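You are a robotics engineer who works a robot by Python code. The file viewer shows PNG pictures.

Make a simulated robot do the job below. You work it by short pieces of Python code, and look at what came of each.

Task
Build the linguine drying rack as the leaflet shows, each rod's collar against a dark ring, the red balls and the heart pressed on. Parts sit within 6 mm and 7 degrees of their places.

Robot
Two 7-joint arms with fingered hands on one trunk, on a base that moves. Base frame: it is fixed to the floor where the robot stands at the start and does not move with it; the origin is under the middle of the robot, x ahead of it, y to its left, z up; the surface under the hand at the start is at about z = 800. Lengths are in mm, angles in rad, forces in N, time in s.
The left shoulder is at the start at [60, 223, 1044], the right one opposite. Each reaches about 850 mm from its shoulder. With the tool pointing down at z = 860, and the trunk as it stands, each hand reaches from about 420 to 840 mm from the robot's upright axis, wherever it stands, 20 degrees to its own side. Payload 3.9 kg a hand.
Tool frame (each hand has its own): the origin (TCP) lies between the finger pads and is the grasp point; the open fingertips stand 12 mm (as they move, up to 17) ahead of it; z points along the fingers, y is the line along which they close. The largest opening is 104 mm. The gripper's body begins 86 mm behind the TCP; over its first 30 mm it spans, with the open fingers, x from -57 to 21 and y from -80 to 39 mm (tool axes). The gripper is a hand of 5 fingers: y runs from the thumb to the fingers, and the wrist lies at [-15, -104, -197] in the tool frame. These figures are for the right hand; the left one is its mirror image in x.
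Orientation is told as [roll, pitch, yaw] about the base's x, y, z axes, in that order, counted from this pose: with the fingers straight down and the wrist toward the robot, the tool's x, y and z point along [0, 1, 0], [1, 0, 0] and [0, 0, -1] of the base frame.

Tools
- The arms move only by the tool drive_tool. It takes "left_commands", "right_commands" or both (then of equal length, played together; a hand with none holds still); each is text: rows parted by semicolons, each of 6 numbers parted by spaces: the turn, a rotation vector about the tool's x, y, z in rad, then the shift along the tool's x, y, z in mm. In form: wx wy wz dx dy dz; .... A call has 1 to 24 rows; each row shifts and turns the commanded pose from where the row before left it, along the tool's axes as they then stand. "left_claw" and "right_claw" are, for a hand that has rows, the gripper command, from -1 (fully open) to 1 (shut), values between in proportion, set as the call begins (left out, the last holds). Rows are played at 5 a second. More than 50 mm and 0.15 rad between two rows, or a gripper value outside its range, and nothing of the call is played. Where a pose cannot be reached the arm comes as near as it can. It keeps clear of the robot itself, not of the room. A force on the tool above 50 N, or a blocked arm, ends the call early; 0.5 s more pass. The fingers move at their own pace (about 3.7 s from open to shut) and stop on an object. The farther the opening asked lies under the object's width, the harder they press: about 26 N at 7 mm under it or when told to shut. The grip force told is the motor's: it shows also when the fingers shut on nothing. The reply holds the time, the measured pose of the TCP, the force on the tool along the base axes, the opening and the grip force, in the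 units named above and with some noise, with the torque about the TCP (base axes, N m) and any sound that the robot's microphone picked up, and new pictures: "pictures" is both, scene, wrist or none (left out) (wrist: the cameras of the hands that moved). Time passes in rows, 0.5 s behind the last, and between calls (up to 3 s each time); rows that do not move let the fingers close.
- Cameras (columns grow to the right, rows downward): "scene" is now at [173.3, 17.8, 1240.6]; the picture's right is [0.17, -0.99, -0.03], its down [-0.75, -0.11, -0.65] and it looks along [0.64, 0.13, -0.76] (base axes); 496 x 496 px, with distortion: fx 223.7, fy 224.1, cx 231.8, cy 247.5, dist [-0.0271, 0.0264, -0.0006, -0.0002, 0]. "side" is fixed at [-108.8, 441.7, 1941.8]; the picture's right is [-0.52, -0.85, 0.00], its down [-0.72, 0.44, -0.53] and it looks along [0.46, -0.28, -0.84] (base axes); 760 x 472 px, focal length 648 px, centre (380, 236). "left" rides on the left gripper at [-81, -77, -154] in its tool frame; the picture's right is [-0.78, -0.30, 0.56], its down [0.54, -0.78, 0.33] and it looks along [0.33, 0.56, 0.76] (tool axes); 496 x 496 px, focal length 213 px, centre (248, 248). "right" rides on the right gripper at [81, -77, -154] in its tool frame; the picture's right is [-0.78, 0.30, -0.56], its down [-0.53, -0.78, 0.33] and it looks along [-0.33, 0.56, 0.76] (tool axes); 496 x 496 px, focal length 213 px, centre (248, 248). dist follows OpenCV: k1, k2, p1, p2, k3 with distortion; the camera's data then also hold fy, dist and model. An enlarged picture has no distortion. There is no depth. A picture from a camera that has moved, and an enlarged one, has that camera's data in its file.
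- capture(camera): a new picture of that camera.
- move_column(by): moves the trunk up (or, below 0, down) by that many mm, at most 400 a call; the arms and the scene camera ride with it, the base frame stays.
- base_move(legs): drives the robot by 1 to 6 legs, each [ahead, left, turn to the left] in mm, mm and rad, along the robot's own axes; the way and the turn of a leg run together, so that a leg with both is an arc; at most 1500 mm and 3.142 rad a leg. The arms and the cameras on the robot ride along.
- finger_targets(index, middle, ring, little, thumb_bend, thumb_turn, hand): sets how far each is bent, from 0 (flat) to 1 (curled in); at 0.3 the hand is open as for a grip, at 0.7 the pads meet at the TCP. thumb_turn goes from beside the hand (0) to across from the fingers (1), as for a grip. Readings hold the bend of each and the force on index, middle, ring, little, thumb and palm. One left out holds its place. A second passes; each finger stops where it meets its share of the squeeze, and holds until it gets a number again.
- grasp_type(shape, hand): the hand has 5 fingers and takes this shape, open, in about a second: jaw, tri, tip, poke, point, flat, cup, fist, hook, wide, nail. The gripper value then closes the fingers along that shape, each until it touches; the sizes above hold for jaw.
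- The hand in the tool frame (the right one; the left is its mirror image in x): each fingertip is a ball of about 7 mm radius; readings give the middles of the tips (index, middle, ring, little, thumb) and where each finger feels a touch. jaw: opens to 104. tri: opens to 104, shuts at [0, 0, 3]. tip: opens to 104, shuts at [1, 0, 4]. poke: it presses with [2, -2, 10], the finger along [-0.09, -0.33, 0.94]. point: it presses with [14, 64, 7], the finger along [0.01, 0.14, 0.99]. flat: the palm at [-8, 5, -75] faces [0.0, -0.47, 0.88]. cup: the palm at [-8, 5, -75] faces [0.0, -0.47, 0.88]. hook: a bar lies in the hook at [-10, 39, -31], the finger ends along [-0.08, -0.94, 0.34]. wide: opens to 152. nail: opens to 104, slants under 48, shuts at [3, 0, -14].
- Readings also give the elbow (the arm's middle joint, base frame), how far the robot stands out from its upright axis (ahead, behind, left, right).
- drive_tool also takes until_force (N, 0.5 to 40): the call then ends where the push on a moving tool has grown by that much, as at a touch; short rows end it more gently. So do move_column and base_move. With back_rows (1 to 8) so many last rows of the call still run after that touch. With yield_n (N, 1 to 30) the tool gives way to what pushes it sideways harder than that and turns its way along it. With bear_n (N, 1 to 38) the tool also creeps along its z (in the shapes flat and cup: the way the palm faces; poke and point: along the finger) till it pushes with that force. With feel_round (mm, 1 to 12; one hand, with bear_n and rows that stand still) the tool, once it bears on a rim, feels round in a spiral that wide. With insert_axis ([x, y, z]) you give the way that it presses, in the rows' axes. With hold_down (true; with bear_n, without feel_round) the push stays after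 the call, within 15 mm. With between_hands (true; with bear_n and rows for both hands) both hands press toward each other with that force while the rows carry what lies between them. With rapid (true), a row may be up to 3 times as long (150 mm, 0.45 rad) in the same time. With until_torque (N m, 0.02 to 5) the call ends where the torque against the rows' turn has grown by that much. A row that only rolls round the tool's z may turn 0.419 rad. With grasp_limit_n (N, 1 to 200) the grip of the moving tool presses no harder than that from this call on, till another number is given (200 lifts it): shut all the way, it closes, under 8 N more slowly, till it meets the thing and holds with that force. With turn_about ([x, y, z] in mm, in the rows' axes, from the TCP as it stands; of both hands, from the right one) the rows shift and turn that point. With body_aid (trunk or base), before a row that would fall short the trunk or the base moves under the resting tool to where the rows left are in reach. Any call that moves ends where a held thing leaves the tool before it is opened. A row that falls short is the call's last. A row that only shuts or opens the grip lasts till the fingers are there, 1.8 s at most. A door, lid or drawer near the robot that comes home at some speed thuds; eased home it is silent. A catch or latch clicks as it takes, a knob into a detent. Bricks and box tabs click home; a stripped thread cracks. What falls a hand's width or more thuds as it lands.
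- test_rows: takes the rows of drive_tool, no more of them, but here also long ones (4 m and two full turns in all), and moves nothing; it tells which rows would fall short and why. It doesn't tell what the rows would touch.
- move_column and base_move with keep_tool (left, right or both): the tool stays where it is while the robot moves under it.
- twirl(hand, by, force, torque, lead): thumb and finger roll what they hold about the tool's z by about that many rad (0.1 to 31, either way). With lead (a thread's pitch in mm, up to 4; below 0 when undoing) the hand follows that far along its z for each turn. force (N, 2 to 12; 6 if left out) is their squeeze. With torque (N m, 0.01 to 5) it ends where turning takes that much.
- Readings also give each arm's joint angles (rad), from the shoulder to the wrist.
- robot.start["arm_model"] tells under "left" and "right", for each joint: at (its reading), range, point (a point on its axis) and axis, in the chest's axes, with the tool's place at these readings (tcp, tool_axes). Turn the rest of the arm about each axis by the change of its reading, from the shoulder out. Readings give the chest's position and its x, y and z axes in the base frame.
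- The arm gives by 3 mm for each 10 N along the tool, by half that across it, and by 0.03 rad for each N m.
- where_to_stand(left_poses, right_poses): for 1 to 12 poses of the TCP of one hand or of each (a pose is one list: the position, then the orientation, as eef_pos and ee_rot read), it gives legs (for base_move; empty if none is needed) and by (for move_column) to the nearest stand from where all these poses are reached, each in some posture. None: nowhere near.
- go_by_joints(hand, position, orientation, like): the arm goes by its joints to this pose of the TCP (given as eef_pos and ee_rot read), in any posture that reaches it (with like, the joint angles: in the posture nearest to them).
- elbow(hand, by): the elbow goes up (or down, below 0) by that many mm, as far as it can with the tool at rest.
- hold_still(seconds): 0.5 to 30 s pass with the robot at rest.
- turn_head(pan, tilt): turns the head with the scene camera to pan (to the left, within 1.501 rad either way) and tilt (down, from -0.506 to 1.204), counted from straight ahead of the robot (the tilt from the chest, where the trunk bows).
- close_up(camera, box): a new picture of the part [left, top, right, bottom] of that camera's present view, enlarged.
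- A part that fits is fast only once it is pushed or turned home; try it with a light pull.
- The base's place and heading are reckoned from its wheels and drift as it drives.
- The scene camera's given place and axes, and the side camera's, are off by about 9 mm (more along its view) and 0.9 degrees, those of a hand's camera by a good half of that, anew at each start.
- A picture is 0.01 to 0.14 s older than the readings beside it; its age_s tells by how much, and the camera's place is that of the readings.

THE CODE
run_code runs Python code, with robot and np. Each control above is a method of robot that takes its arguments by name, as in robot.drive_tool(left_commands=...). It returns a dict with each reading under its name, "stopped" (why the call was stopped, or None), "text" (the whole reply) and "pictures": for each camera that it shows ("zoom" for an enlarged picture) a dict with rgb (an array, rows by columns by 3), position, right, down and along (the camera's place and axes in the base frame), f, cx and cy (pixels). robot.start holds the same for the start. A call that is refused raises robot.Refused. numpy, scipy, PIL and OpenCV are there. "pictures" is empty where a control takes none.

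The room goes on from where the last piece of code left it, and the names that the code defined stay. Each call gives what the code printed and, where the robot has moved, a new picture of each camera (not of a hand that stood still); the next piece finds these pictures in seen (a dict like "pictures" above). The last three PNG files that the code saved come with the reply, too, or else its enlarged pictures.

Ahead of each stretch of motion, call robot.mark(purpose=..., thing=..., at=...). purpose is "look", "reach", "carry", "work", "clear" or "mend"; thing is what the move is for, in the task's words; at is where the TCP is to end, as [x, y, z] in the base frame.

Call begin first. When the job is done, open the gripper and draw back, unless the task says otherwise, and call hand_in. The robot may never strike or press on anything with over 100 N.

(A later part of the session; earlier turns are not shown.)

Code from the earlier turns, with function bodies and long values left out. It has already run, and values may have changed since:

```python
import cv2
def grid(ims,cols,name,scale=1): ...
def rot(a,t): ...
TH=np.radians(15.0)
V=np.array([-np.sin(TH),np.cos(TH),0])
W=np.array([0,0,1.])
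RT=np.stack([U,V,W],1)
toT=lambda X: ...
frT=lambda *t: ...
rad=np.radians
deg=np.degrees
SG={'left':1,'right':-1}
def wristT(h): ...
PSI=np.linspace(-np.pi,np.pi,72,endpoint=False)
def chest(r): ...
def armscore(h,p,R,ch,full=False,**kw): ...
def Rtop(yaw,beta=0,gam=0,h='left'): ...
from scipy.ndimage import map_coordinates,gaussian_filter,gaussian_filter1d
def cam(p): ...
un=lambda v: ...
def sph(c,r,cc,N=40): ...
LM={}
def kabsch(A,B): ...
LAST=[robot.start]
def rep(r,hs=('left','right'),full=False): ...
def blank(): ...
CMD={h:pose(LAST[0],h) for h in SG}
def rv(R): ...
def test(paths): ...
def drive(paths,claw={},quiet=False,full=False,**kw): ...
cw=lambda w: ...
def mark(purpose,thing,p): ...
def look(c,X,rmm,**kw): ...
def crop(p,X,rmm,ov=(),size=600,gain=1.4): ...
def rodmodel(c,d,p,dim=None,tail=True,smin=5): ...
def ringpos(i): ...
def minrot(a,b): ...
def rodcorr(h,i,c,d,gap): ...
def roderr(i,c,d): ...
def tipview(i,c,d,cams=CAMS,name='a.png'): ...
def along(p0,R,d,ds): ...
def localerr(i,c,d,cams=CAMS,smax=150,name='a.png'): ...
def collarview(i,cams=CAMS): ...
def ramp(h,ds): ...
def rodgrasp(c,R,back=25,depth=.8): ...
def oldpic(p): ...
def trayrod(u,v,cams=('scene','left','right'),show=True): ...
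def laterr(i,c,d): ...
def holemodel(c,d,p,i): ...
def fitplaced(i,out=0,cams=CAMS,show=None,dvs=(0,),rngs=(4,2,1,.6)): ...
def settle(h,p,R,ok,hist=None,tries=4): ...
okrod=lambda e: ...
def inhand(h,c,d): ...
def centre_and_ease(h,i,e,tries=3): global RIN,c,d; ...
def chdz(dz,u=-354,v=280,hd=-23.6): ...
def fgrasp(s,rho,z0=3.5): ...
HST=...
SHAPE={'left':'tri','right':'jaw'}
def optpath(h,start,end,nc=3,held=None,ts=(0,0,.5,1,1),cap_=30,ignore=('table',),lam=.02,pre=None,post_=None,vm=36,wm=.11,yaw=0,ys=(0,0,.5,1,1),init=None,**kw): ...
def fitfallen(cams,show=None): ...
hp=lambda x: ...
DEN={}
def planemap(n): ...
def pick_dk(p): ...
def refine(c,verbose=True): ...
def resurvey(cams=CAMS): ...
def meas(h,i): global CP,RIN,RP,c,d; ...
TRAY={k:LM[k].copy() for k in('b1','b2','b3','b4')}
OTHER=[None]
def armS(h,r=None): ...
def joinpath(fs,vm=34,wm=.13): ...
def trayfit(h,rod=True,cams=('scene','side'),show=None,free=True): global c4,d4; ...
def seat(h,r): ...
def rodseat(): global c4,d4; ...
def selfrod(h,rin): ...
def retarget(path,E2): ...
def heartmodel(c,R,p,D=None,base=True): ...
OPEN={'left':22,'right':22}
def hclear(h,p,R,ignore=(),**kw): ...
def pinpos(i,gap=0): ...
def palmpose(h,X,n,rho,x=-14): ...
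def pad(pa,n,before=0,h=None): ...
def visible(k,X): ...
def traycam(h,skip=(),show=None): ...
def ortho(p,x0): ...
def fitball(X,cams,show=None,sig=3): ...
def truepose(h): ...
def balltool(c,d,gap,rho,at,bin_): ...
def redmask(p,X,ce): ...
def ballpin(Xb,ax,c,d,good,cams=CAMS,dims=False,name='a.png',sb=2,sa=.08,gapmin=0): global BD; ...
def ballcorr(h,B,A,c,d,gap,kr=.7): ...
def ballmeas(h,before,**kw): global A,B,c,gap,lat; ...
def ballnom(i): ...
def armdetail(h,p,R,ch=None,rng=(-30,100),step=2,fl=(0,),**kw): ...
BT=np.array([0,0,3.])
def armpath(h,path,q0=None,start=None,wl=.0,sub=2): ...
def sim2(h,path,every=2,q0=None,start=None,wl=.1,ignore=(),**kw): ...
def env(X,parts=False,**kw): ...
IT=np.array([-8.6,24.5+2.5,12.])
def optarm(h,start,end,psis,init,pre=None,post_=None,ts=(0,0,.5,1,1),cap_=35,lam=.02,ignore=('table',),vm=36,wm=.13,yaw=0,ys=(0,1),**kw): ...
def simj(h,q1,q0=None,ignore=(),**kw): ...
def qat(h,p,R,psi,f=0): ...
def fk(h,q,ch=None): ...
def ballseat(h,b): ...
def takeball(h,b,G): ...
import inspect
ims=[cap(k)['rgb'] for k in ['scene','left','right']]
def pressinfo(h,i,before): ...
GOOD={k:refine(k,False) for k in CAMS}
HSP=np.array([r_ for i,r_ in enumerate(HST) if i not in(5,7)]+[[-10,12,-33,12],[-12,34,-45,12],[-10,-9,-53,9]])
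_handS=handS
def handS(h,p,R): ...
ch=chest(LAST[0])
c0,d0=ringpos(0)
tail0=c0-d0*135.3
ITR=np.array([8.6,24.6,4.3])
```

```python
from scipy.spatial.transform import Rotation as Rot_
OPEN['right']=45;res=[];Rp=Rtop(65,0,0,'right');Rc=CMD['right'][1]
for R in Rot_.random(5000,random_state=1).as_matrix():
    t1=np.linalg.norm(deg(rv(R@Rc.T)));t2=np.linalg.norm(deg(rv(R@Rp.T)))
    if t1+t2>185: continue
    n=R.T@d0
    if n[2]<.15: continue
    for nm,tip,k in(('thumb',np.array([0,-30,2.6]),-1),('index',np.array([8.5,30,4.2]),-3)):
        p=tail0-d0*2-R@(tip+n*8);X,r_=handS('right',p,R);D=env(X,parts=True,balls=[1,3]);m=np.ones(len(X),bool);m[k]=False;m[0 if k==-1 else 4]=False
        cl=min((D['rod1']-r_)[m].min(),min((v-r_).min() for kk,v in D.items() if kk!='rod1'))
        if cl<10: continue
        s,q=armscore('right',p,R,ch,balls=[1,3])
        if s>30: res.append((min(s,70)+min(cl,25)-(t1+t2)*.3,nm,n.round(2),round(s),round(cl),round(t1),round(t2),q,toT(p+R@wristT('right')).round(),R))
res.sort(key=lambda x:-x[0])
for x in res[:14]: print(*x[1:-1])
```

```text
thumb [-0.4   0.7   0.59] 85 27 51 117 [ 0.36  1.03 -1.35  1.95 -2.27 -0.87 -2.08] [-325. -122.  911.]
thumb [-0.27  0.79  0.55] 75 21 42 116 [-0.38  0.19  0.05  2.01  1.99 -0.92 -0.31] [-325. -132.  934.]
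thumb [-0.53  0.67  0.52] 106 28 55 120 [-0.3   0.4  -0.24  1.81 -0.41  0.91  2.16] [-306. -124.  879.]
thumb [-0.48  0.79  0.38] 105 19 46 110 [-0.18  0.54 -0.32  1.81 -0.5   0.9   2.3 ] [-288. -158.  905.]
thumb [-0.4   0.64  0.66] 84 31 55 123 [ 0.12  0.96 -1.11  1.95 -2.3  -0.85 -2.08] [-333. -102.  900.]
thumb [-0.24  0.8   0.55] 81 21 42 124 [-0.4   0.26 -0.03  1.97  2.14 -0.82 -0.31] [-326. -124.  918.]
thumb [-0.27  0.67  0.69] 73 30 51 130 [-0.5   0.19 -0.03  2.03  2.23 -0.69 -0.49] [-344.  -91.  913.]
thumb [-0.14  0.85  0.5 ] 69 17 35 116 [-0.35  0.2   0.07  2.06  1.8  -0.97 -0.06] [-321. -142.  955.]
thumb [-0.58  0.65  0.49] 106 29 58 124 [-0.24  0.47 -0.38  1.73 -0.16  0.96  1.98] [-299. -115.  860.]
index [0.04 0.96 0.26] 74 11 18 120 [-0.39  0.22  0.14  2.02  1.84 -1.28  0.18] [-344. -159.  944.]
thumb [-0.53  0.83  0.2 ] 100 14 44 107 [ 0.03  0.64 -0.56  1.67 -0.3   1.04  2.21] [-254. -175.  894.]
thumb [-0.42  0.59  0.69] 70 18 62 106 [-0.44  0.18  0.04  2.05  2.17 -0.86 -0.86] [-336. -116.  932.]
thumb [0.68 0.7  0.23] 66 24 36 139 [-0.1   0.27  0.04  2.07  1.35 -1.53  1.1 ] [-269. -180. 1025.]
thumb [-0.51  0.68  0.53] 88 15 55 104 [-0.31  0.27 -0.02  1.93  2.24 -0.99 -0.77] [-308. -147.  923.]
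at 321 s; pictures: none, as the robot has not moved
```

```python
SHAPE['left']='tip';OPEN['left']=34;BE,GA=55,4
for yaw in (-125,-112):
    R=Rtop(yaw,BE,GA,'left');print(yaw);armdetail('left',TRAY['b4']-R@BT,R,fl=(0,1),rng=(-30,130),balls=[1,3])
at=R.T@-W;OPEN['left']=22
for rho in (-10,5,20):
    E=balltool(c0,d0,8,rho,at,BT);print(rho,hclear('left',*E,ignore=('rod1',),balls=[1,3]),'turn',deg(rv(E[1]@R.T))@RT);armdetail('left',*E,fl=(0,1),rng=(-10,130),step=3,balls=[1,3])
```

```text
-125
  psi 50 [-0.61 -0.19  1.27  1.88  1.6  -1.99 -2.97] jm 0.02 press 47 self 38 [-394.  460.  974.]
  psi 50 [-0.61 -0.19  1.27  1.88 -1.54  1.99  0.17] jm 0.02 press 47 self 38 [-394.  460.  974.]
  psi 60 [-0.74 -0.15  1.14  1.88  1.69 -1.84 -2.98] jm 0.02 press 47 self 73 [-413.  490.  997.]
  psi 60 [-0.74 -0.15  1.14  1.88 -1.45  1.84  0.16] jm 0.17 press 47 self 73 [-413.  490.  997.]
  psi 70 [-0.86 -0.08  1.02  1.88 -1.36  1.7   0.14] jm 0.29 press 47 self 107 [-425.  522. 1022.]
  psi 80 [-0.97 -0.    0.9   1.88 -1.26  1.56  0.1 ] jm 0.18 press 47 self 138 [-429.  554. 1049.]
  psi 90 [-1.07  0.09  0.79  1.88 -1.16  1.42  0.05] jm 0.08 press 47 self 165 [-427.  586. 1077.]
-112
  psi 50 [-0.57 -0.33  1.37  1.94  1.59 -1.9  -2.92] jm 0.07 press 83 self 13 [-407.  415.  976.]
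  psi 50 [-0.57 -0.33  1.37  1.94 -1.55  1.9   0.22] jm 0.07 press 83 self 13 [-407.  415.  976.]
  psi 60 [-0.71 -0.3   1.22  1.94  1.68 -1.75 -2.93] jm 0.07 press 83 self 48 [-430.  444.  998.]
  psi 60 [-0.71 -0.3   1.22  1.94 -1.46  1.75  0.21] jm 0.10 press 83 self 48 [-430.  444.  998.]
  psi 70 [-0.84 -0.24  1.08  1.94  1.77 -1.6  -2.96] jm 0.05 press 83 self 80 [-447.  475. 1023.]
  psi 70 [-0.84 -0.24  1.08  1.94 -1.37  1.6   0.19] jm 0.16 press 83 self 80 [-447.  475. 1023.]
  psi 80 [-0.96 -0.17  0.95  1.94  1.86 -1.46 -2.99] jm 0.01 press 83 self 110 [-456.  508. 1049.]
  psi 80 [-0.96 -0.17  0.95  1.94 -1.28  1.46  0.15] jm 0.19 press 83 self 110 [-456.  508. 1049.]
  psi 90 [-1.07 -0.08  0.83  1.94 -1.18  1.32  0.1 ] jm 0.08 press 83 self 137 [-458.  542. 1076.]
-10 (np.float64(34.94500484600863), 'rod3') turn [26.85 87.13 27.67]
  psi 0 [ 1.07  0.01  0.01  0.75  0.7  -1.85 -0.48] jm 0.16 ball4 33 self 210 [  34.  238. 1102.]
  psi 0 [ 1.07  0.01  0.01  0.75 -2.44  1.85  2.67] jm 0.16 ball4 33 self 210 [  34.  238. 1102.]
  psi 15 [ 1.08  0.11 -0.24  0.75  0.96 -1.78 -0.41] jm 0.23 leaf 54 self 220 [  48.  259. 1105.]
  psi 15 [ 1.08  0.11 -0.24  0.75 -2.18  1.78  2.73] jm 0.23 leaf 54 self 220 [  48.  259. 1105.]
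  psi 30 [ 1.11  0.19 -0.49  0.75  1.21 -1.69 -0.36] jm 0.32 leaf 54 self 231 [  61.  278. 1115.]
  psi 30 [ 1.11  0.19 -0.49  0.75 -1.93  1.69  2.78] jm 0.22 leaf 54 self 231 [  61.  278. 1115.]
  psi 45 [ 1.17  0.27 -0.75  0.75  1.46 -1.59 -0.34] jm 0.41 leaf 54 self 243 [  74.  293. 1130.]
  psi 45 [ 1.17  0.27 -0.75  0.75 -1.69  1.59  2.8 ] jm 0.20 leaf 54 self 243 [  74.  293. 1130.]
  psi 60 [ 1.24  0.32 -1.01  0.75  1.7  -1.49 -0.34] jm 0.51 leaf 54 self 254 [  84.  304. 1149.]
  psi 60 [ 1.24  0.32 -1.01  0.75 -1.44  1.49  2.8 ] jm 0.20 leaf 54 self 254 [  84.  304. 1149.]
  psi 75 [ 1.33  0.36 -1.29  0.75  1.94 -1.4  -0.36] jm 0.61 leaf 54 self 262 [  92.  311. 1172.]
  psi 75 [ 1.33  0.36 -1.29  0.75 -1.2   1.4   2.78] jm 0.22 leaf 54 self 262 [  92.  311. 1172.]
  psi 90 [ 1.43  0.37 -1.57  0.75  2.2  -1.31 -0.41] jm 0.67 leaf 54 self 266 [  97.  312. 1197.]
  psi 90 [ 1.43  0.37 -1.57  0.75 -0.95  1.31  2.73] jm 0.27 leaf 54 self 266 [  97.  312. 1197.]
  psi 105 [ 1.52  0.36 -1.85  0.75  2.46 -1.24 -0.48] jm 0.40 leaf 54 self 267 [  99.  307. 1221.]
  psi 105 [ 1.52  0.36 -1.85  0.75 -0.68  1.24  2.66] jm 0.34 leaf 54 self 267 [  99.  307. 1221.]
  psi 120 [ 1.61  0.32 -2.12  0.75  2.73 -1.19 -0.57] jm 0.13 leaf 54 self 265 [  96.  297. 1244.]
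  psi 120 [ 1.61  0.32 -2.12  0.75 -0.41  1.19  2.57] jm 0.43 leaf 54 self 265 [  96.  297. 1244.]
5 (np.float64(32.0068007161354), 'leaf') turn [15.12 89.11 15.96]
  psi 0 [ 0.94  0.06  0.05  0.91  0.92 -1.78 -0.55] jm 0.22 leaf 32 self 198 [  26.  264. 1066.]
  psi 0 [ 0.94  0.06  0.05  0.91 -2.22  1.78  2.59] jm 0.22 leaf 32 self 198 [  26.  264. 1066.]
  psi 15 [ 0.95  0.17 -0.19  0.91  1.16 -1.68 -0.49] jm 0.33 leaf 32 self 211 [  41.  291. 1070.]
  psi 15 [ 0.95  0.17 -0.19  0.91 -1.98  1.68  2.65] jm 0.33 leaf 32 self 211 [  41.  291. 1070.]
  psi 30 [ 0.99  0.28 -0.44  0.91  1.4  -1.57 -0.46] jm 0.44 leaf 32 self 227 [  57.  315. 1081.]
  psi 30 [ 0.99  0.28 -0.44  0.91 -1.75  1.57  2.69] jm 0.32 leaf 32 self 227 [  57.  315. 1081.]
  psi 45 [ 1.05  0.37 -0.69  0.91  1.63 -1.45 -0.45] jm 0.56 leaf 32 self 244 [  73.  335. 1100.]
  psi 45 [ 1.05  0.37 -0.69  0.91 -1.51  1.45  2.69] jm 0.31 leaf 32 self 244 [  73.  335. 1100.]
  psi 60 [ 1.14  0.45 -0.97  0.91  1.87 -1.33 -0.47] jm 0.68 leaf 32 self 260 [  86.  349. 1125.]
  psi 60 [ 1.14  0.45 -0.97  0.91 -1.28  1.33  2.67] jm 0.33 leaf 32 self 260 [  86.  349. 1125.]
  psi 75 [ 1.25  0.5  -1.26  0.91  2.11 -1.22 -0.52] jm 0.75 leaf 32 self 272 [  97.  357. 1153.]
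  psi 75 [ 1.25  0.5  -1.26  0.91 -1.03  1.22  2.62] jm 0.38 leaf 32 self 272 [  97.  357. 1153.]
  psi 90 [ 1.37  0.51 -1.55  0.91  2.38 -1.13 -0.6 ] jm 0.48 leaf 32 self 279 [ 104.  358. 1183.]
  psi 90 [ 1.37  0.51 -1.55  0.91 -0.76  1.13  2.54] jm 0.46 leaf 32 self 279 [ 104.  358. 1183.]
  psi 105 [ 1.5   0.5  -1.85  0.91  2.66 -1.06 -0.71] jm 0.20 leaf 32 self 281 [ 107.  351. 1214.]
  psi 105 [ 1.5   0.5  -1.85  0.91 -0.48  1.06  2.43] jm 0.57 leaf 32 self 281 [ 107.  351. 1214.]
  psi 120 [ 1.61  0.45 -2.14  0.91 -0.18  1.02  2.3 ] jm 0.42 leaf 32 self 278 [ 107.  338. 1242.]
20 (np.float64(7.5308634066197655), 'leaf') turn [ 3.34 89.96  4.19]
  psi 0 [ 0.84  0.1   0.09  0.97  1.13 -1.7  -0.68] jm 0.31 leaf 7 self 186 [  16.  285. 1040.]
  psi 0 [ 0.84  0.1   0.09  0.97 -2.01  1.7   2.46] jm 0.31 leaf 7 self 186 [  16.  285. 1040.]
  psi 15 [ 0.85  0.22 -0.15  0.97  1.37 -1.58 -0.64] jm 0.43 leaf 7 self 202 [  32.  315. 1044.]
  psi 15 [ 0.85  0.22 -0.15  0.97 -1.78  1.58  2.5 ] jm 0.43 leaf 7 self 202 [  32.  315. 1044.]
  psi 30 [ 0.88  0.33 -0.39  0.97  1.59 -1.45 -0.63] jm 0.56 leaf 7 self 221 [  48.  342. 1057.]
  psi 30 [ 0.88  0.33 -0.39  0.97 -1.55  1.45  2.51] jm 0.49 leaf 7 self 221 [  48.  342. 1057.]
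  psi 45 [ 0.94  0.43 -0.65  0.97  1.83 -1.33 -0.65] jm 0.68 leaf 7 self 242 [  65.  363. 1076.]
  psi 45 [ 0.94  0.43 -0.65  0.97 -1.31  1.33  2.49] jm 0.51 leaf 7 self 242 [  65.  363. 1076.]
  psi 60 [ 1.03  0.52 -0.92  0.97  2.07 -1.21 -0.7 ] jm 0.79 leaf 7 self 260 [  80.  379. 1102.]
  psi 60 [ 1.03  0.52 -0.92  0.97 -1.07  1.21  2.44] jm 0.56 leaf 7 self 260 [  80.  379. 1102.]
  psi 75 [ 1.15  0.57 -1.22  0.97  2.33 -1.11 -0.78] jm 0.53 leaf 7 self 274 [  92.  387. 1132.]
  psi 75 [ 1.15  0.57 -1.22  0.97 -0.81  1.11  2.36] jm 0.64 leaf 7 self 274 [  92.  387. 1132.]
  psi 90 [ 1.29  0.59 -1.53  0.97  2.62 -1.03 -0.89] jm 0.24 leaf 7 self 284 [ 102.  387. 1165.]
  psi 90 [ 1.29  0.59 -1.53  0.97 -0.52  1.03  2.25] jm 0.75 leaf 7 self 284 [ 102.  387. 1165.]
  psi 105 [ 1.43  0.58 -1.84  0.97 -0.22  0.98  2.11] jm 0.72 leaf 7 self 287 [ 108.  379. 1197.]
  psi 120 [ 1.56  0.53 -2.14  0.97  0.1   0.97  1.96] jm 0.42 leaf 7 self 285 [ 110.  364. 1227.]
at 321 s; pictures: none, as the robot has not moved
```

```python
OPEN['left']=34
def natural(h,p,R,ch,rng=(-30,100),**kw):
    o=armscore(h,p,R,ch,full=True,**kw)
    if o is None: return []
    sc,Q,E=o;m=(deg(PSI)>=rng[0])&(deg(PSI)<=rng[1]);out=[]
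    for f in(0,1):
        s=np.where(m,sc[f],-999);i=s.argmax();out.append((round(s[i]),round(deg(PSI[i])),Q[f,i]))
    return out
for be,ga in ((50,6),(-45,6)):
    for yaw in range(-180,180,15):
        R=Rtop(yaw,be,ga,'left');p=TRAY['b4']-R@BT;hc=hclear('left',p,R,ignore=('b4','table'),balls=[1,3]);o=natural('left',p,R,ch,balls=[1,3])
        print(be,yaw,'hand %s %.0f'%hc[::-1],*[x for x in o if x[0]>-15])
```

```text
50 -180 hand press -46 (-3, 100, array([-1.01,  0.82,  0.46,  1.74,  1.95, -1.66,  3.01])) (-3, 75, array([-0.8 ,  0.54,  0.62,  1.74, -1.43,  2.  , -0.04]))
50 -165 hand press -18 (-11, 100, array([-1.08,  0.67,  0.56,  1.77,  2.  , -1.57,  3.07])) (-3, 70, array([-0.81,  0.37,  0.77,  1.77, -1.43,  1.97,  0.05]))
50 -150 hand press 2 (-2, 60, array([-0.74,  0.14,  0.96,  1.81,  1.65, -2.01, -2.99])) (-2, 60, array([-0.74,  0.14,  0.96,  1.81, -1.49,  2.01,  0.15]))
50 -135 hand heart 17 (13, 60, array([-0.76, -0.  ,  1.06,  1.86,  1.67, -1.91, -2.92])) (24, 65, array([-0.81,  0.03,  1.  ,  1.86, -1.43,  1.84,  0.22]))
50 -120 hand heart 12 (23, 60, array([-0.75, -0.17,  1.14,  1.93,  1.67, -1.8 , -2.85])) (37, 70, array([-0.87, -0.1 ,  1.02,  1.93, -1.38,  1.65,  0.27]))
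50 -105 hand heart 7 (21, 80, array([-0.97, -0.21,  0.95,  1.99,  1.83, -1.39, -2.84])) (21, 80, array([-0.97, -0.21,  0.95,  1.99, -1.31,  1.39,  0.3 ]))
50 -90 hand heart 1 (6, 90, array([-1.05, -0.33,  0.87,  2.06,  1.88, -1.13, -2.83])) (6, 90, array([-1.05, -0.33,  0.87,  2.06, -1.26,  1.13,  0.31]))
50 -75 hand heart -2 (-8, 100, array([-1.11, -0.45,  0.76,  2.13,  1.91, -0.87, -2.83])) (-8, 100, array([-1.11, -0.45,  0.76,  2.13, -1.23,  0.87,  0.31]))
50 -60 hand heart -13
50 -45 hand heart -13
50 -30 hand heart -13
50 -15 hand heart -15
50 0 hand heart -3
50 15 hand heart -8
50 30 hand heart -9 (2, -10, array([-0.61,  0.04, -0.18,  2.19, -1.14, -1.97,  0.76])) (2, -10, array([-0.61,  0.04, -0.18,  2.19,  2.  ,  1.97, -2.38]))
50 45 hand heart -17 (-5, -10, array([-0.49, -0.1 ,  0.  ,  2.13, -1.17, -2.04,  0.72])) (-5, -10, array([-0.49, -0.1 ,  0.  ,  2.13,  1.97,  2.04, -2.42]))
50 60 hand heart -13 (-5, 100, array([ 0.75,  1.02, -1.76,  2.07,  1.25, -2.04,  2.69])) (-5, 100, array([ 0.75,  1.02, -1.76,  2.07, -1.89,  2.04, -0.45]))
50 75 hand heart -7 (-1, 100, array([ 0.59,  1.1 , -1.49,  2.  ,  1.35, -2.02,  2.7 ])) (-1, 100, array([ 0.59,  1.1 , -1.49,  2.  , -1.79,  2.02, -0.44]))
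50 90 hand heart 1 (3, 100, array([ 0.35,  1.17, -1.18,  1.93,  1.45, -1.99,  2.72])) (3, 100, array([ 0.35,  1.17, -1.18,  1.93, -1.69,  1.99, -0.42]))
50 105 hand rail 1 (8, 100, array([ 0.06,  1.19, -0.82,  1.86,  1.55, -1.95,  2.75])) (8, 100, array([ 0.06,  1.19, -0.82,  1.86, -1.59,  1.95, -0.39]))
50 120 hand heart 10 (14, 100, array([-0.25,  1.18, -0.45,  1.81,  1.65, -1.91,  2.79])) (14, 100, array([-0.25,  1.18, -0.45,  1.81, -1.49,  1.91, -0.35]))
50 135 hand heart 14 (21, 100, array([-0.53,  1.14, -0.12,  1.77,  1.74, -1.87,  2.83])) (21, 100, array([-0.53,  1.14, -0.12,  1.77, -1.41,  1.87, -0.31]))
50 150 hand press -23 (11, 95, array([-0.73,  0.99,  0.18,  1.74,  1.77, -1.88,  2.91])) (11, 95, array([-0.73,  0.99,  0.18,  1.74, -1.37,  1.88, -0.24]))
50 165 hand press -58 (-3, 80, array([-0.76,  0.71,  0.46,  1.73,  1.7 , -2.01,  3.01])) (-3, 80, array([-0.76,  0.71,  0.46,  1.73, -1.45,  2.01, -0.13]))
-45 -180 hand heart -12 (36, 100, array([ 0.58,  1.09, -1.48,  1.95,  1.57, -1.77, -1.41])) (36, 100, array([ 0.58,  1.09, -1.48,  1.95, -1.57,  1.77,  1.73]))
-45 -165 hand heart -20 (40, 100, array([ 0.35,  1.15, -1.17,  1.88,  1.66, -1.74, -1.4 ])) (40, 100, array([ 0.35,  1.15, -1.17,  1.88, -1.48,  1.74,  1.75]))
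-45 -150 hand heart -18 (45, 100, array([ 0.07,  1.18, -0.82,  1.81,  1.75, -1.7 , -1.38])) (45, 100, array([ 0.07,  1.18, -0.82,  1.81, -1.39,  1.7 ,  1.77]))
-45 -135 hand heart -12 (52, 100, array([-0.23,  1.17, -0.46,  1.76,  1.83, -1.66, -1.35])) (52, 100, array([-0.23,  1.17, -0.46,  1.76, -1.31,  1.66,  1.79]))
-45 -120 hand heart -11 (37, 100, array([-0.51,  1.12, -0.13,  1.72,  1.91, -1.61, -1.31])) (37, 100, array([-0.51,  1.12, -0.13,  1.72, -1.24,  1.61,  1.83]))
-45 -105 hand heart -13 (-1, 65, array([-0.55,  0.62,  0.42,  1.69,  1.6 , -2.01, -1.17])) (-1, 65, array([-0.55,  0.62,  0.42,  1.69, -1.54,  2.01,  1.98]))
-45 -90 hand heart -8 (-13, 55, array([-0.55,  0.43,  0.66,  1.69,  1.54, -2.06, -1.09])) (-13, 55, array([-0.55,  0.43,  0.66,  1.69, -1.6 ,  2.06,  2.05]))
-45 -75 hand press -20 (-13, 50, array([-0.56,  0.3 ,  0.84,  1.7 ,  1.53, -2.04, -1.02])) (-13, 50, array([-0.56,  0.3 ,  0.84,  1.7 , -1.61,  2.04,  2.13]))
-45 -60 hand press -26 (-13, 40, array([-0.49,  0.12,  1.07,  1.73,  1.45, -2.08, -0.95])) (-13, 40, array([-0.49,  0.12,  1.07,  1.73, -1.69,  2.08,  2.19]))
-45 -45 hand press -18 (-9, 35, array([-0.44, -0.01,  1.25,  1.77,  1.41, -2.06, -0.88])) (-9, 35, array([-0.44, -0.01,  1.25,  1.77, -1.73,  2.06,  2.26]))
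-45 -30 hand press -2 (25, 45, array([-0.56, -0.1 ,  1.25,  1.83,  1.53, -1.82, -0.8 ])) (25, 45, array([-0.56, -0.1 ,  1.25,  1.83, -1.61,  1.82,  2.34]))
-45 -15 hand press 2 (36, 75, array([-0.91, -0.09,  0.97,  1.89,  1.81, -1.28, -0.79])) (36, 75, array([-0.91, -0.09,  0.97,  1.89, -1.33,  1.28,  2.36]))
-45 0 hand press 11 (21, 85, array([-1.01, -0.2 ,  0.9 ,  1.96,  1.88, -1.02, -0.77])) (21, 85, array([-1.01, -0.2 ,  0.9 ,  1.96, -1.27,  1.02,  2.38]))
-45 15 hand press 26 (9, 95, array([-1.09, -0.32,  0.81,  2.04,  1.93, -0.77, -0.76])) (9, 95, array([-1.09, -0.32,  0.81,  2.04, -1.21,  0.77,  2.38]))
-45 30 hand heart 23 (-14, 0, array([ 0.42, -0.26,  2.61,  2.1 ,  0.99, -2.1 , -0.91])) (-14, 0, array([ 0.42, -0.26,  2.61,  2.1 , -2.15,  2.1 ,  2.24]))
-45 45 hand heart 17
-45 60 hand heart 10
-45 75 hand heart 5
-45 90 hand heart 1
-45 105 hand heart -6
-45 120 hand heart -12 (-13, -20, array([-0.71,  0.1 , -0.28,  2.2 , -1.  , -2.09,  2.99])) (-13, -20, array([-0.71,  0.1 , -0.28,  2.2 ,  2.14,  2.09, -0.16]))
-45 135 hand heart -15 (30, 100, array([ 0.96,  0.74, -2.22,  2.15,  1.28, -1.81, -1.35])) (30, 100, array([ 0.96,  0.74, -2.22,  2.15, -1.86,  1.81,  1.79]))
-45 150 hand heart -12 (30, 100, array([ 0.87,  0.89, -1.99,  2.09,  1.37, -1.81, -1.39])) (30, 100, array([ 0.87,  0.89, -1.99,  2.09, -1.77,  1.81,  1.75]))
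-45 165 hand heart -13 (32, 100, array([ 0.75,  1.  , -1.75,  2.02,  1.47, -1.79, -1.41])) (32, 100, array([ 0.75,  1.  , -1.75,  2.02, -1.67,  1.79,  1.74]))
at 321 s; pictures: none, as the robot has not moved
```

```python
BE,GA=53,3;BALLS=[1,3]
OPEN['left']=60;R=Rtop(-117,BE,GA,'left');GL=(TRAY['b4']-R@BT,R);PL=(GL[0]+W*24,R)
OTHER[0]=None
pl=optarm('left',CMD['left'],PL,[30,40,55,62],[frT(np.array(x,float)) for x in [(-40,380,1000),(-100,470,950)]],pre=V*60,post_=W*70+V*6,balls=BALLS,ts=(0,0,.6,1,1),vm=30)
print(len(pl));OPEN['left']=40;sim2('left',pl,wl=.3,balls=BALLS,ignore=('table','b4'))
OPEN['right']=55;n=un(np.array([-.25,.86,.45]));Rb=minrot(CMD['right'][1]@n,d0)@CMD['right'][1]
for ro in (-20,0,20):
    R=rot(d0,rad(ro))@Rb;p=tail0-d0*2-R@(np.array([0,-35,2.6])+n*7.5);print(ro,natural('right',p,R,ch,balls=BALLS),hclear('right',p,R,ignore=('rod1',)),np.linalg.norm(deg(rv(R@Rp.T))))
R=Rb;PR=(tail0-d0*9-R@(np.array([0,-35,2.6])+n*7.5),R);NTH=n;print(toT(PR[0]))
pr=optpath('right',CMD['right'],PR,nc=1,pre=-CMD['right'][1][:,2]*70,post_=-d0*25-V*35,balls=BALLS,cap_=22,vm=26,ts=(0,0,.4,1,1),init=[frT(np.array([-150,-170,985.]))]);print(len(pr));sim2('right',pr,every=1,wl=.3,balls=BALLS)
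```

```text
ctrl [[7.0, 375.0, 891.0], [-190.0, 263.0, 1015.0]]
16
0 [  32.  186. 1005.] [-0.07  0.5   0.15  1.75  2.29 -1.61 -2.68] psi 36 jm 0.32 arm press 44 self 196 hand rod2 24 
2 [ 18. 238. 986.] [-0.27  0.51  0.31  1.83  2.28 -1.62 -2.69] psi 42 jm 0.31 arm press 45 self 174 hand rail 42 
4 [-13. 282. 968.] [-0.54  0.44  0.49  1.99  2.22 -1.57 -2.69] psi 51 jm 0.32 arm press 50 self 136 hand rail 52 
6 [-56. 319. 957.] [-0.78  0.26  0.68  2.19  2.11 -1.52 -2.66] psi 59 jm 0.33 arm press 67 self 95 hand press 53 
8 [-96. 358. 947.] [-0.96 -0.    0.85  2.32  2.   -1.55 -2.66] psi 68 jm 0.19 arm press 96 self 71 hand heart 78 
10 [-116.  407.  926.] [-1.02 -0.17  0.99  2.31  1.93 -1.59 -2.73] psi 74 jm 0.13 arm press 127 self 89 hand heart 54 
12 [-115.  453.  892.] [-0.97 -0.2   1.07  2.18  1.87 -1.62 -2.79] psi 73 jm 0.18 arm press 113 self 104 hand heart 28 
14 [-108.  477.  852.] [-0.91 -0.18  1.08  2.04  1.8  -1.63 -2.87] psi 70 jm 0.14 arm press 82 self 100 hand heart 2 
15 [-107.  478.  844.] [-0.9  -0.18  1.07  2.02  1.79 -1.62 -2.89] psi 70 jm 0.12 arm press 78 self 99 hand heart 2 
-20 [(62, 15, array([-0.26,  0.15,  0.12,  2.1 ,  1.67, -1.13, -0.19])), (62, 60, array([-0.17,  0.8 , -0.37,  2.1 , -0.83,  0.48,  2.56]))] (np.float64(19.54633088349297), 'rod3') 98.35516820346778
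0 [(85, 25, array([-0.3 ,  0.28, -0.01,  1.95,  2.03, -0.95, -0.24])), (85, 60, array([-0.17,  0.75, -0.46,  1.95, -0.37,  0.58,  2.35]))] (np.float64(32.87413221093327), 'rod3') 114.88542088121945
20 [(93, 100, array([ 0.57,  0.96, -1.6 ,  1.83, -2.24, -0.96, -1.61])), (103, 60, array([-0.14,  0.71, -0.6 ,  1.83,  0.01,  0.7 ,  2.23]))] (np.float64(46.30486122524515), 'rod3') 132.06512694869843
[-138.95  -19.37  986.67]
ctrl [[-72.0, -230.0, 999.0]]
13
0 [  -2. -161. 1011.] [ 0.66  0.38 -0.23  1.07  1.86 -1.51  0.22] psi 27 jm 0.50 arm ball2 176 self 204 hand ball2 14 
1 [ -11. -183. 1011.] [ 0.66  0.41 -0.22  1.02  1.9  -1.53  0.17] psi 29 jm 0.48 arm ball2 198 self 211 hand ball2 20 
2 [ -33. -191. 1007.] [ 0.56  0.45 -0.16  1.12  1.94 -1.48  0.14] psi 29 jm 0.52 arm ball2 218 self 209 hand ball2 21 
3 [ -55. -183. 1003.] [ 0.42  0.47 -0.09  1.27  1.97 -1.41  0.12] psi 30 jm 0.60 arm ball2 227 self 199 hand ball2 20 
4 [ -74. -168. 1000.] [ 0.29  0.46 -0.02  1.41  1.99 -1.35  0.1 ] psi 30 jm 0.66 arm ball2 232 self 189 hand ball2 25 
5 [ -91. -150.  997.] [ 0.17  0.44  0.02  1.53  2.   -1.28  0.07] psi 30 jm 0.72 arm table 230 self 181 hand ball2 35 
6 [-105. -130.  995.] [ 0.06  0.41  0.07  1.63  2.   -1.24  0.04] psi 29 jm 0.77 arm table 220 self 171 hand ball2 48 
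7 [-118. -110.  993.] [-0.04  0.37  0.1   1.73  2.   -1.19 -0.  ] psi 28 jm 0.77 arm table 207 self 159 hand ball2 58 
8 [-128.  -88.  991.] [-0.13  0.32  0.12  1.8   1.99 -1.16 -0.05] psi 27 jm 0.71 arm table 194 self 145 hand rod1 61 
9 [-137.  -65.  989.] [-0.21  0.27  0.12  1.87  1.99 -1.12 -0.1 ] psi 25 jm 0.64 arm table 184 self 129 hand rod1 41 
10 [-142.  -42.  987.] [-0.28  0.21  0.12  1.93  1.97 -1.1  -0.15] psi 22 jm 0.59 arm table 175 self 111 hand rod1 23 
11 [-142.  -26.  987.] [-0.31  0.19  0.09  1.95  1.96 -1.07 -0.18] psi 20 jm 0.56 arm table 168 self 102 hand rod1 14 
12 [-139.  -19.  987.] [-0.31  0.18  0.08  1.96  1.95 -1.06 -0.19] psi 18 jm 0.55 arm table 164 self 99 hand rod1 10
at 321 s; pictures: none, as the robot has not moved
```

```python
OPEN['left']=34
for yaw in (-110,-118,-126):
  R=Rtop(yaw,BE,GA,'left');G0=TRAY['b4']-R@BT
  for up in (0,.4):
    a=un(-R[:,2]+W*up);o=[]
    for s in (0,8,16,24,32,45):
        X,r_=handS('left',G0+a*s,R);v=env(X,parts=True)['heart']-r_;o.append('%.0f(%d)'%(v.min(),v.argmin()))
    print(yaw,up,o,natural('left',G0,R,ch)[0])
```

```text
-110 0 ['10(4)', '11(23)', '14(23)', '18(23)', '25(23)', '35(23)'] (11, 75, array([-0.91, -0.23,  1.01,  1.98,  1.78, -1.49, -2.93]))
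-110 0.4 ['10(4)', '9(23)', '10(23)', '14(23)', '19(23)', '27(23)'] (11, 75, array([-0.91, -0.23,  1.01,  1.98,  1.78, -1.49, -2.93]))
-118 0 ['11(23)', '14(23)', '17(23)', '22(23)', '28(23)', '39(23)'] (12, 55, array([-0.67, -0.25,  1.24,  1.94,  1.62, -1.85, -2.92]))
-118 0.4 ['11(23)', '12(23)', '14(23)', '18(23)', '23(23)', '31(23)'] (12, 55, array([-0.67, -0.25,  1.24,  1.94,  1.62, -1.85, -2.92]))
-126 0 ['14(23)', '17(23)', '21(23)', '26(23)', '32(23)', '43(23)'] (7, 55, array([-0.69, -0.16,  1.19,  1.9 ,  1.62, -1.91, -2.95]))
-126 0.4 ['14(23)', '15(23)', '17(23)', '22(23)', '27(23)', '35(23)'] (7, 55, array([-0.69, -0.16,  1.19,  1.9 ,  1.62, -1.91, -2.95]))
at 321 s; pictures: none, as the robot has not moved
```

```python
BE,GA=51,4
OPEN['left']=45;R=Rtop(-118,BE,GA,'left');GL=(TRAY['b4']-R@BT,R);AP=un(-R[:,2]+W*.15);PL=(GL[0]+AP*26,R)
pl=optarm('left',CMD['left'],PL,[30,40,55,62],[frT(np.array(x,float)) for x in [(-60,380,980)]],pre=V*70,post_=AP*60+W*25,balls=BALLS,ts=(0,0,.6,1,1),vm=30,cap_=30)
print(len(pl));OPEN['left']=36;qq=sim2('left',pl+[GL],wl=.3,balls=BALLS,ignore=('table','b4'))
n_=max(len(pl),len(pr)+2);PA={'left':pad(pl,n_),'right':pad(pr,n_,2,'right')}
test({'left':PA['left']+[GL],'right':PA['right']+[PR]})
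OPEN['left']=22;at=R.T@-W
for rho in (-10,-3,4):
    E=balltool(c0,d0,12,rho,at,BT);print(rho,hclear('left',*E,ignore=('rod1',),balls=BALLS),natural('left',*E,ch,balls=BALLS)[:1])
blank()
```

```text
ctrl [[-65.0, 307.0, 924.0]]
16
0 [  31.  186. 1006.] [-0.07  0.5   0.15  1.76  2.28 -1.6  -2.68] psi 36 jm 0.33 arm press 44 self 196 hand rod2 24 
2 [  9. 236. 989.] [-0.32  0.5   0.33  1.9   2.26 -1.57 -2.66] psi 44 jm 0.34 arm press 50 self 166 hand rail 50 
4 [-20. 281. 969.] [-0.57  0.43  0.51  2.04  2.19 -1.52 -2.65] psi 52 jm 0.35 arm press 57 self 130 hand rail 59 
6 [-50. 325. 948.] [-0.76  0.27  0.68  2.14  2.11 -1.55 -2.65] psi 58 jm 0.35 arm press 59 self 104 hand press 43 
8 [-78. 371. 929.] [-0.89  0.1   0.83  2.18  2.03 -1.6  -2.68] psi 65 jm 0.26 arm press 62 self 96 hand press 54 
10 [-104.  417.  908.] [-0.97 -0.04  0.95  2.17  1.97 -1.64 -2.75] psi 71 jm 0.18 arm press 87 self 110 hand heart 37 
12 [-125.  464.  882.] [-0.99 -0.15  1.06  2.1   1.9  -1.68 -2.83] psi 74 jm 0.16 arm press 92 self 117 hand heart 28 
14 [-126.  489.  846.] [-0.94 -0.17  1.08  2.    1.81 -1.66 -2.89] psi 74 jm 0.11 arm press 76 self 108 hand heart 25 
16 [-107.  478.  820.] [-0.88 -0.14  1.03  1.95  1.75 -1.62 -2.9 ] psi 70 jm 0.10 arm press 66 self 100 hand heart 11 
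every row is in reach
left fingertips at the last pose, as now bent (base frame): [[365.0, 304.0, 811.0], [376.0, 302.0, 825.0], [348.0, 345.0, 873.0], [351.0, 346.0, 886.0], [381.0, 353.0, 815.0]]
right fingertips at the last pose, as now bent (base frame): [[483.0, -159.0, 998.0], [491.0, -158.0, 983.0], [463.0, -222.0, 958.0], [464.0, -227.0, 946.0], [458.0, -154.0, 983.0]]
-10 (np.float64(39.067004873932405), 'leaf') [(35, 15, array([ 1.14,  0.1 , -0.24,  0.6 ,  0.99, -1.76, -0.44]))]
-3 (np.float64(30.5257647280868), 'leaf') [(26, -5, array([ 1.06,  0.02,  0.11,  0.7 ,  0.75, -1.83, -0.54]))]
4 (np.float64(18.925318366635594), 'leaf') [(14, -20, array([ 1.03, -0.05,  0.37,  0.77,  0.58, -1.88, -0.66]))]
at 321 s; pictures: scene, side, z.png
```

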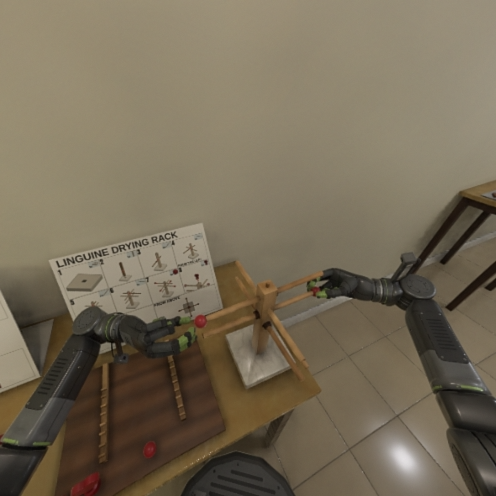

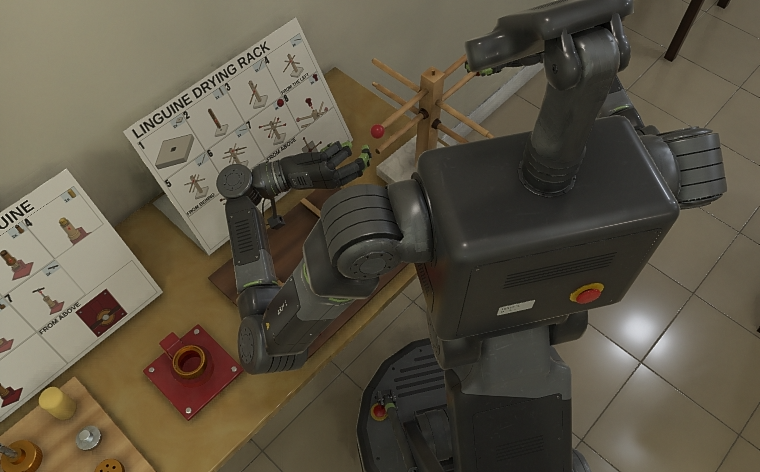

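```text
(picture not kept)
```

```python
mark('reach','red ball',GL[0])
r=robot.grasp_type(shape='tip',hand='left');rep(r,['left'],True)
r=drive(PA,claw={'left':cw(34),'right':cw(55)},full=True);OPEN['left']=34;OPEN['right']=55
h='left';traycam(h);t=truepose(h);print('ball in hand',(TRAY['b4']-t[0])@t[1],'true-cmd',(t[0]-CMD[h][0])@RT,deg(rv(t[1]@CMD[h][1].T))@RT,r['chest position'])
```

```text
t 322.3 stopped: None []
left T [  30.61  172.08 1006.2 ] rot [ 1.56 -0.35 -2.87] F [ 0.09 -0.44  0.9 ] M [-0.03 -0.01  0.  ] w 104.0 g 0.0 
   q [-0.044, 0.494, 0.11, 1.758, 2.276, -1.576, -2.681] ff [0.0, 0.1, 0.0, 0.1, 0.0, 0.0]
   tips [[-2.4, 59.2, 2.7], [9.4, -4.1, -42.9], [24.5, -7.4, -55.6], [37.0, -8.9, -62.1], [0.2, -59.1, 2.3]] []
left err T [-1.26 -1.16 -0.94] deg [ 0.07 -0.09  0.34]
right err T [ 0.67  0.15 -1.07] deg [ 0.06  0.29 -0.04]
t 326.9 stopped: None []
left T [-124.13  486.37  837.4 ] rot [ 0.89 -0.07 -1.79] F [-0.12 -0.07 -0.2 ] M [ 0.02  0.   -0.03] w 33.4 g 0.1 
   q [-1.136, -0.024, 0.855, 1.988, 1.955, -1.384, -2.981] ff [0.0, 0.0, 0.0, 0.0, 0.1, 0.1]
   tips [[-1.0, 24.0, 3.8], [9.4, -4.4, -46.9], [26.1, -6.6, -54.5], [35.8, -7.4, -60.6], [-0.1, -23.9, 3.0]] []
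right T [-138.27  -19.22  985.6 ] rot [ 1.63 -0.25 -0.21] F [-0.19  0.46 -0.2 ] M [-0.   -0.01 -0.02] w 55.2 g 0.1 
   q [-0.311, 0.234, 0.035, 1.957, 1.99, -0.998, -0.208] ff [0.1, 0.1, 0.1, 0.0, 0.0, 0.0]
   tips [[9.2, 33.7, 3.4], [-8.2, 34.5, 4.1], [-24.6, -6.6, -55.8], [-35.9, -8.5, -60.3], [-0.4, -36.8, 2.8]] []
['b2', 'b4', 'heart'] dk [-0.38 -0.01 -0.42] [-0.74  0.34 -0.74] (159, 0.14)
ball in hand [-0.73 -0.9  29.84] true-cmd [-2.21  0.23 -0.93] [ 0.04 -0.1   0.24] [179.0, 23.1, 1242.2]
at 327 s; pictures: scene, right, left, side, 4173_zoom.png, 4175_zoom.png, 4177_zoom.png
```

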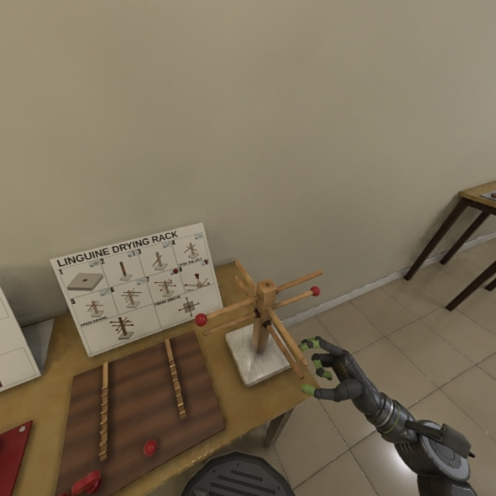

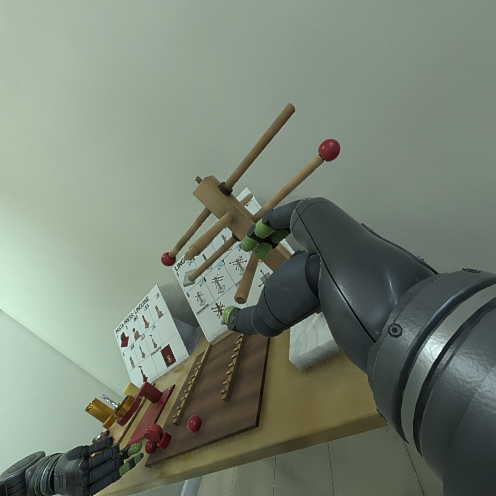

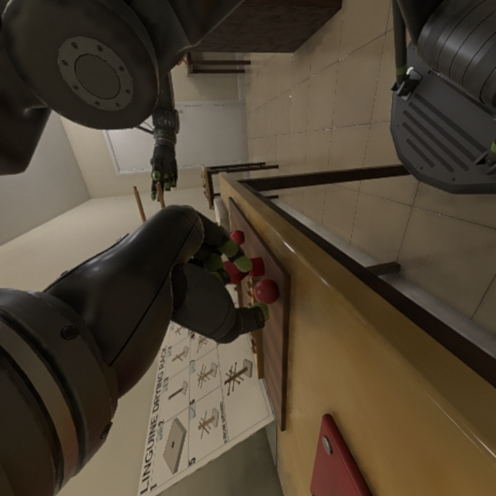

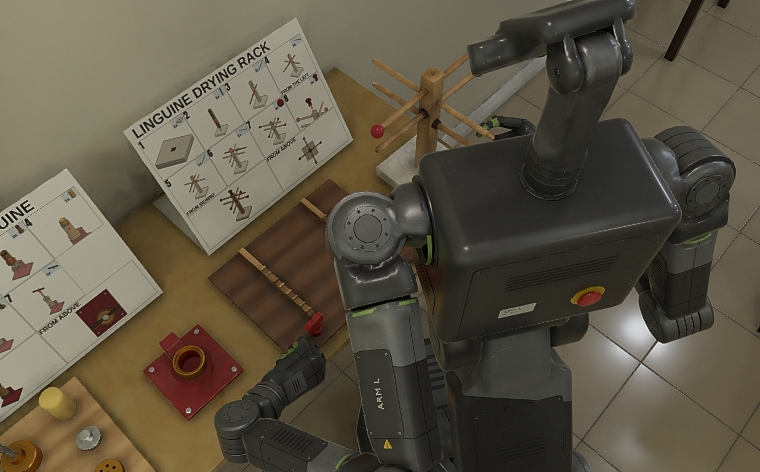

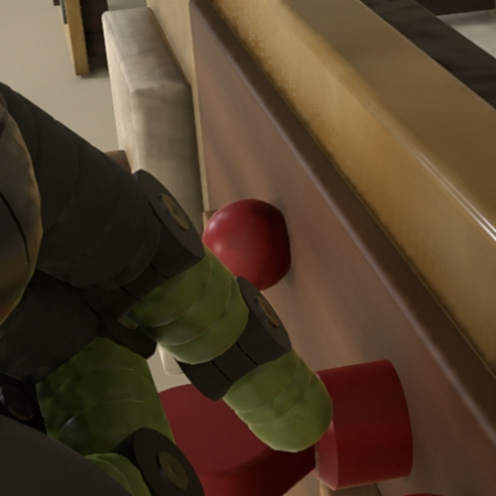

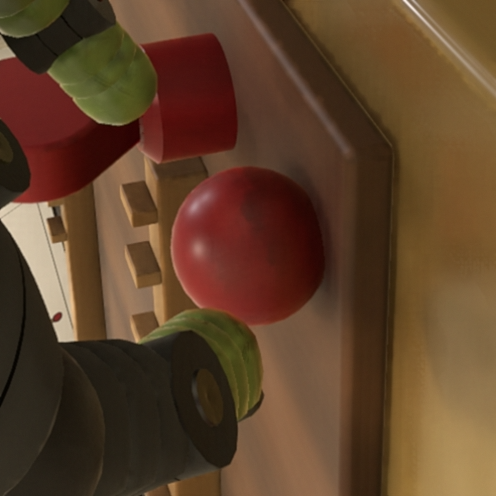

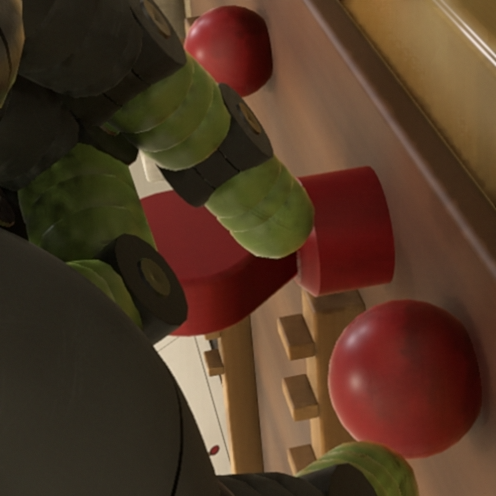

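```python
GOOD={k:refine(k,False) for k in ('scene','side','right')};print(GOOD);traycam(h)
t=truepose(h);tips=t[0]+np.array(LAST[0]['left_fingertips'])[[0,4]]@t[1].T
ims=[]
for k in ('left','side','right'):
    p=look(k,TRAY['b4']+AP*12,48);cc=cam(p)[0];ims.append(crop(p,TRAY['b4']+AP*12,45,[sph(TRAY['b4'],13,cc,40)[0],np.r_[sph(tips[0],7.3,cc,24)[0],sph(tips[1],7.3,cc,24)[0]]],size=650,gain=1.8))
grid(ims,3,'a.png')
```

```text
Traceback (most recent call last):
  File "code204", line 1, in <module>
    GOOD={k:refine(k,False) for k in ('scene','side','right')};print(GOOD);traycam(h)
            ~~~~~~^^^^^^^^^
TypeError: tuple indices must be integers or slices, not str
at 327 s; pictures: none, as the robot has not moved
```

```python
import dis,types,linecache
def names(co):
    s=set(co.co_names)
    for k in co.co_consts:
        if isinstance(k,types.CodeType): s|=names(k)
    return s
for nm,f in list(globals().items()):
    if isinstance(f,types.FunctionType) and f.__globals__ is globals():
        u=names(f.__code__)&{'PL','PR','PA','GL','AP','BE','GA','BC','NTH','BALLS','HSP','ITR','Rb','Rp','Rc','pl','pr','ch','res','at','n','c0','d0','src','M','ps','l'}
        if u: print(nm,u)
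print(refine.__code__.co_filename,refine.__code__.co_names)
import traceback
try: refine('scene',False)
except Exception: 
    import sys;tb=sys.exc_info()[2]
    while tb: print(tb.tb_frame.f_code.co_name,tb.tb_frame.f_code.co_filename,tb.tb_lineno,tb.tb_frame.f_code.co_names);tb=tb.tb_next
```

```text
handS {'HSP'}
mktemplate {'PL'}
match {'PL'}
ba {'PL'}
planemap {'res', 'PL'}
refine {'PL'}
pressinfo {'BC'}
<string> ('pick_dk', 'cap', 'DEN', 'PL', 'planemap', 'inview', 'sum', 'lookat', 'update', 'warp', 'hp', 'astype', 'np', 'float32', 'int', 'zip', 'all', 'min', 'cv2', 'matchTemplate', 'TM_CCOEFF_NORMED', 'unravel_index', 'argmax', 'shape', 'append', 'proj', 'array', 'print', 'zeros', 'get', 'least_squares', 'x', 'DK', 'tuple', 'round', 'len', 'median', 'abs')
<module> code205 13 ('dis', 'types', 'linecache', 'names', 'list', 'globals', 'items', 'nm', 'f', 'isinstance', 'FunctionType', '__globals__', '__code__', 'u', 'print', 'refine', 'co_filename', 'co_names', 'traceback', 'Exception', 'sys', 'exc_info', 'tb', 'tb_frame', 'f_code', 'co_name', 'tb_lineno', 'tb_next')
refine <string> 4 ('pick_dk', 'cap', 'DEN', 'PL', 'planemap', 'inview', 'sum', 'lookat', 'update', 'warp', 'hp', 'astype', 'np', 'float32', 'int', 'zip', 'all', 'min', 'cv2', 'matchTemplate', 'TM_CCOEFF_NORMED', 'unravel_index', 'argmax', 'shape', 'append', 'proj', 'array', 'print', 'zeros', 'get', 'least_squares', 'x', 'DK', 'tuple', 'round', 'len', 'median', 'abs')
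at 327 s; pictures: none, as the robot has not moved
```

```python
PREL=PL
from scipy.fft import dctn,idctn
def gresp(s,N):
    r_=int(4*s+.5);x=np.arange(-r_,r_+1);k=np.exp(-.5*x**2/s**2);k/=k.sum();return np.cos(np.pi*np.arange(N)[:,None]*x/N)@k
PL={'L':dict(w=475,h=356,res=.5,half=22),'M':dict(w=200,h=200,res=.4,half=30)}
for n_,(inset,N_,md) in (('L',(40,30,35)),('M',(42,14,20))):
    pl_=PL[n_];t_=DEN[n_][0].astype(float);G_=lambda s:np.outer(gresp(s,t_.shape[0]),gresp(s,t_.shape[1]));H_=G_(1.3)-G_(9)
    g_=(idctn(dctn(t_)*H_/(H_**2+1e-10))+110).astype(np.float32);pl_['g']=g_;mk=np.zeros(g_.shape,np.uint8);k=int(inset/pl_['res']);mk[k:-k,k:-k]=1
    pl_['f']=cv2.goodFeaturesToTrack(gaussian_filter(g_,1.5),N_,.0005,md/pl_['res'],mask=mk,blockSize=21)[:,0].astype(int)
    X_=np.array([LM['%s%02d'%(n_,k)] for k in range(len(pl_['f']))]);R_,o_=kabsch(np.c_[pl_['f']*pl_['res'],np.zeros(len(X_))],X_);pl_.update(o=o_,a=R_[:,0],b=R_[:,1]);planemap(n_);print(n_,len(X_),planemap.res.max())
print(deg(np.arctan2(-PL['M']['b'][1],-PL['M']['b'][0])-TH));PLSAVE=PL
def used(*ns):
    for nm,f in list(globals().items()):
        if isinstance(f,types.FunctionType) and f.__globals__ is globals():
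            u=names(f.__code__)&set(ns)
            if u: print(nm,u)
allu=set()
for nm,f in list(globals().items()):
    if isinstance(f,types.FunctionType) and f.__globals__ is globals(): allu|=names(f.__code__)
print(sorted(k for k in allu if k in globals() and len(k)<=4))
GOOD={k:refine(k) for k in ('scene','side','right')};print(GOOD);traycam(h)
t=truepose(h);tips=t[0]+np.array(LAST[0]['left_fingertips'])[[0,4]]@t[1].T
ims=[]
for k in ('left','side','right'):
    p=look(k,TRAY['b4']+AP*12,48);cc=cam(p)[0];ims.append(crop(p,TRAY['b4']+AP*12,45,[sph(TRAY['b4'],13,cc,40)[0],np.r_[sph(tips[0],7.3,cc,24)[0],sph(tips[1],7.3,cc,24)[0]]],size=650,gain=1.8))
grid(ims,3,'a.png')
```

```text
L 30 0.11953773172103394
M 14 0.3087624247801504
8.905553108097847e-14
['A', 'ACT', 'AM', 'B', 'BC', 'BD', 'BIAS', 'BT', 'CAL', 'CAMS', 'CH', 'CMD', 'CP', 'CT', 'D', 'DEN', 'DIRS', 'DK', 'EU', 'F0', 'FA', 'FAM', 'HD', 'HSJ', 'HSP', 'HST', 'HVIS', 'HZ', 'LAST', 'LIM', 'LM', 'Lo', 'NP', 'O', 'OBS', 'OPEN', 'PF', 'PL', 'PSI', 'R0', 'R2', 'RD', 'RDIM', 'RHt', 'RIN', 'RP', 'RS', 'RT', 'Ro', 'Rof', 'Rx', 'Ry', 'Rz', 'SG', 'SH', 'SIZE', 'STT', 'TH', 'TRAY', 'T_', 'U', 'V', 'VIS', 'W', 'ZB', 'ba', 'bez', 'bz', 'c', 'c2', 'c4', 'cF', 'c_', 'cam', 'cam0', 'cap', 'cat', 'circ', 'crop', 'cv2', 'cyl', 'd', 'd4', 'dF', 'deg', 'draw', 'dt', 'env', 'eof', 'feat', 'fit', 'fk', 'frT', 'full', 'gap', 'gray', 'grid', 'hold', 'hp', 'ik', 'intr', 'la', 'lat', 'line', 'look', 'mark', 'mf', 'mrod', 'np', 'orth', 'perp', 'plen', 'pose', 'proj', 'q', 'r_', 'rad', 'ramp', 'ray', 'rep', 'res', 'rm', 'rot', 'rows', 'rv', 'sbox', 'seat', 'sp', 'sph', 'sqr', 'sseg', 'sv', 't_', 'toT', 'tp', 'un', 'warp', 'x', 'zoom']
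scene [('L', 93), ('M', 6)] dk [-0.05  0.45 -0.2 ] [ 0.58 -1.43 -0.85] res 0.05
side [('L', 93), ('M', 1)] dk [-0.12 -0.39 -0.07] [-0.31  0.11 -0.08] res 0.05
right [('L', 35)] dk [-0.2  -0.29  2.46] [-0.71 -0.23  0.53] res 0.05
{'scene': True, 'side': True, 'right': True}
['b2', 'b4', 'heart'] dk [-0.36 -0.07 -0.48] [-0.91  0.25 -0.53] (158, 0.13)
at 327 s; pictures: a.png
```

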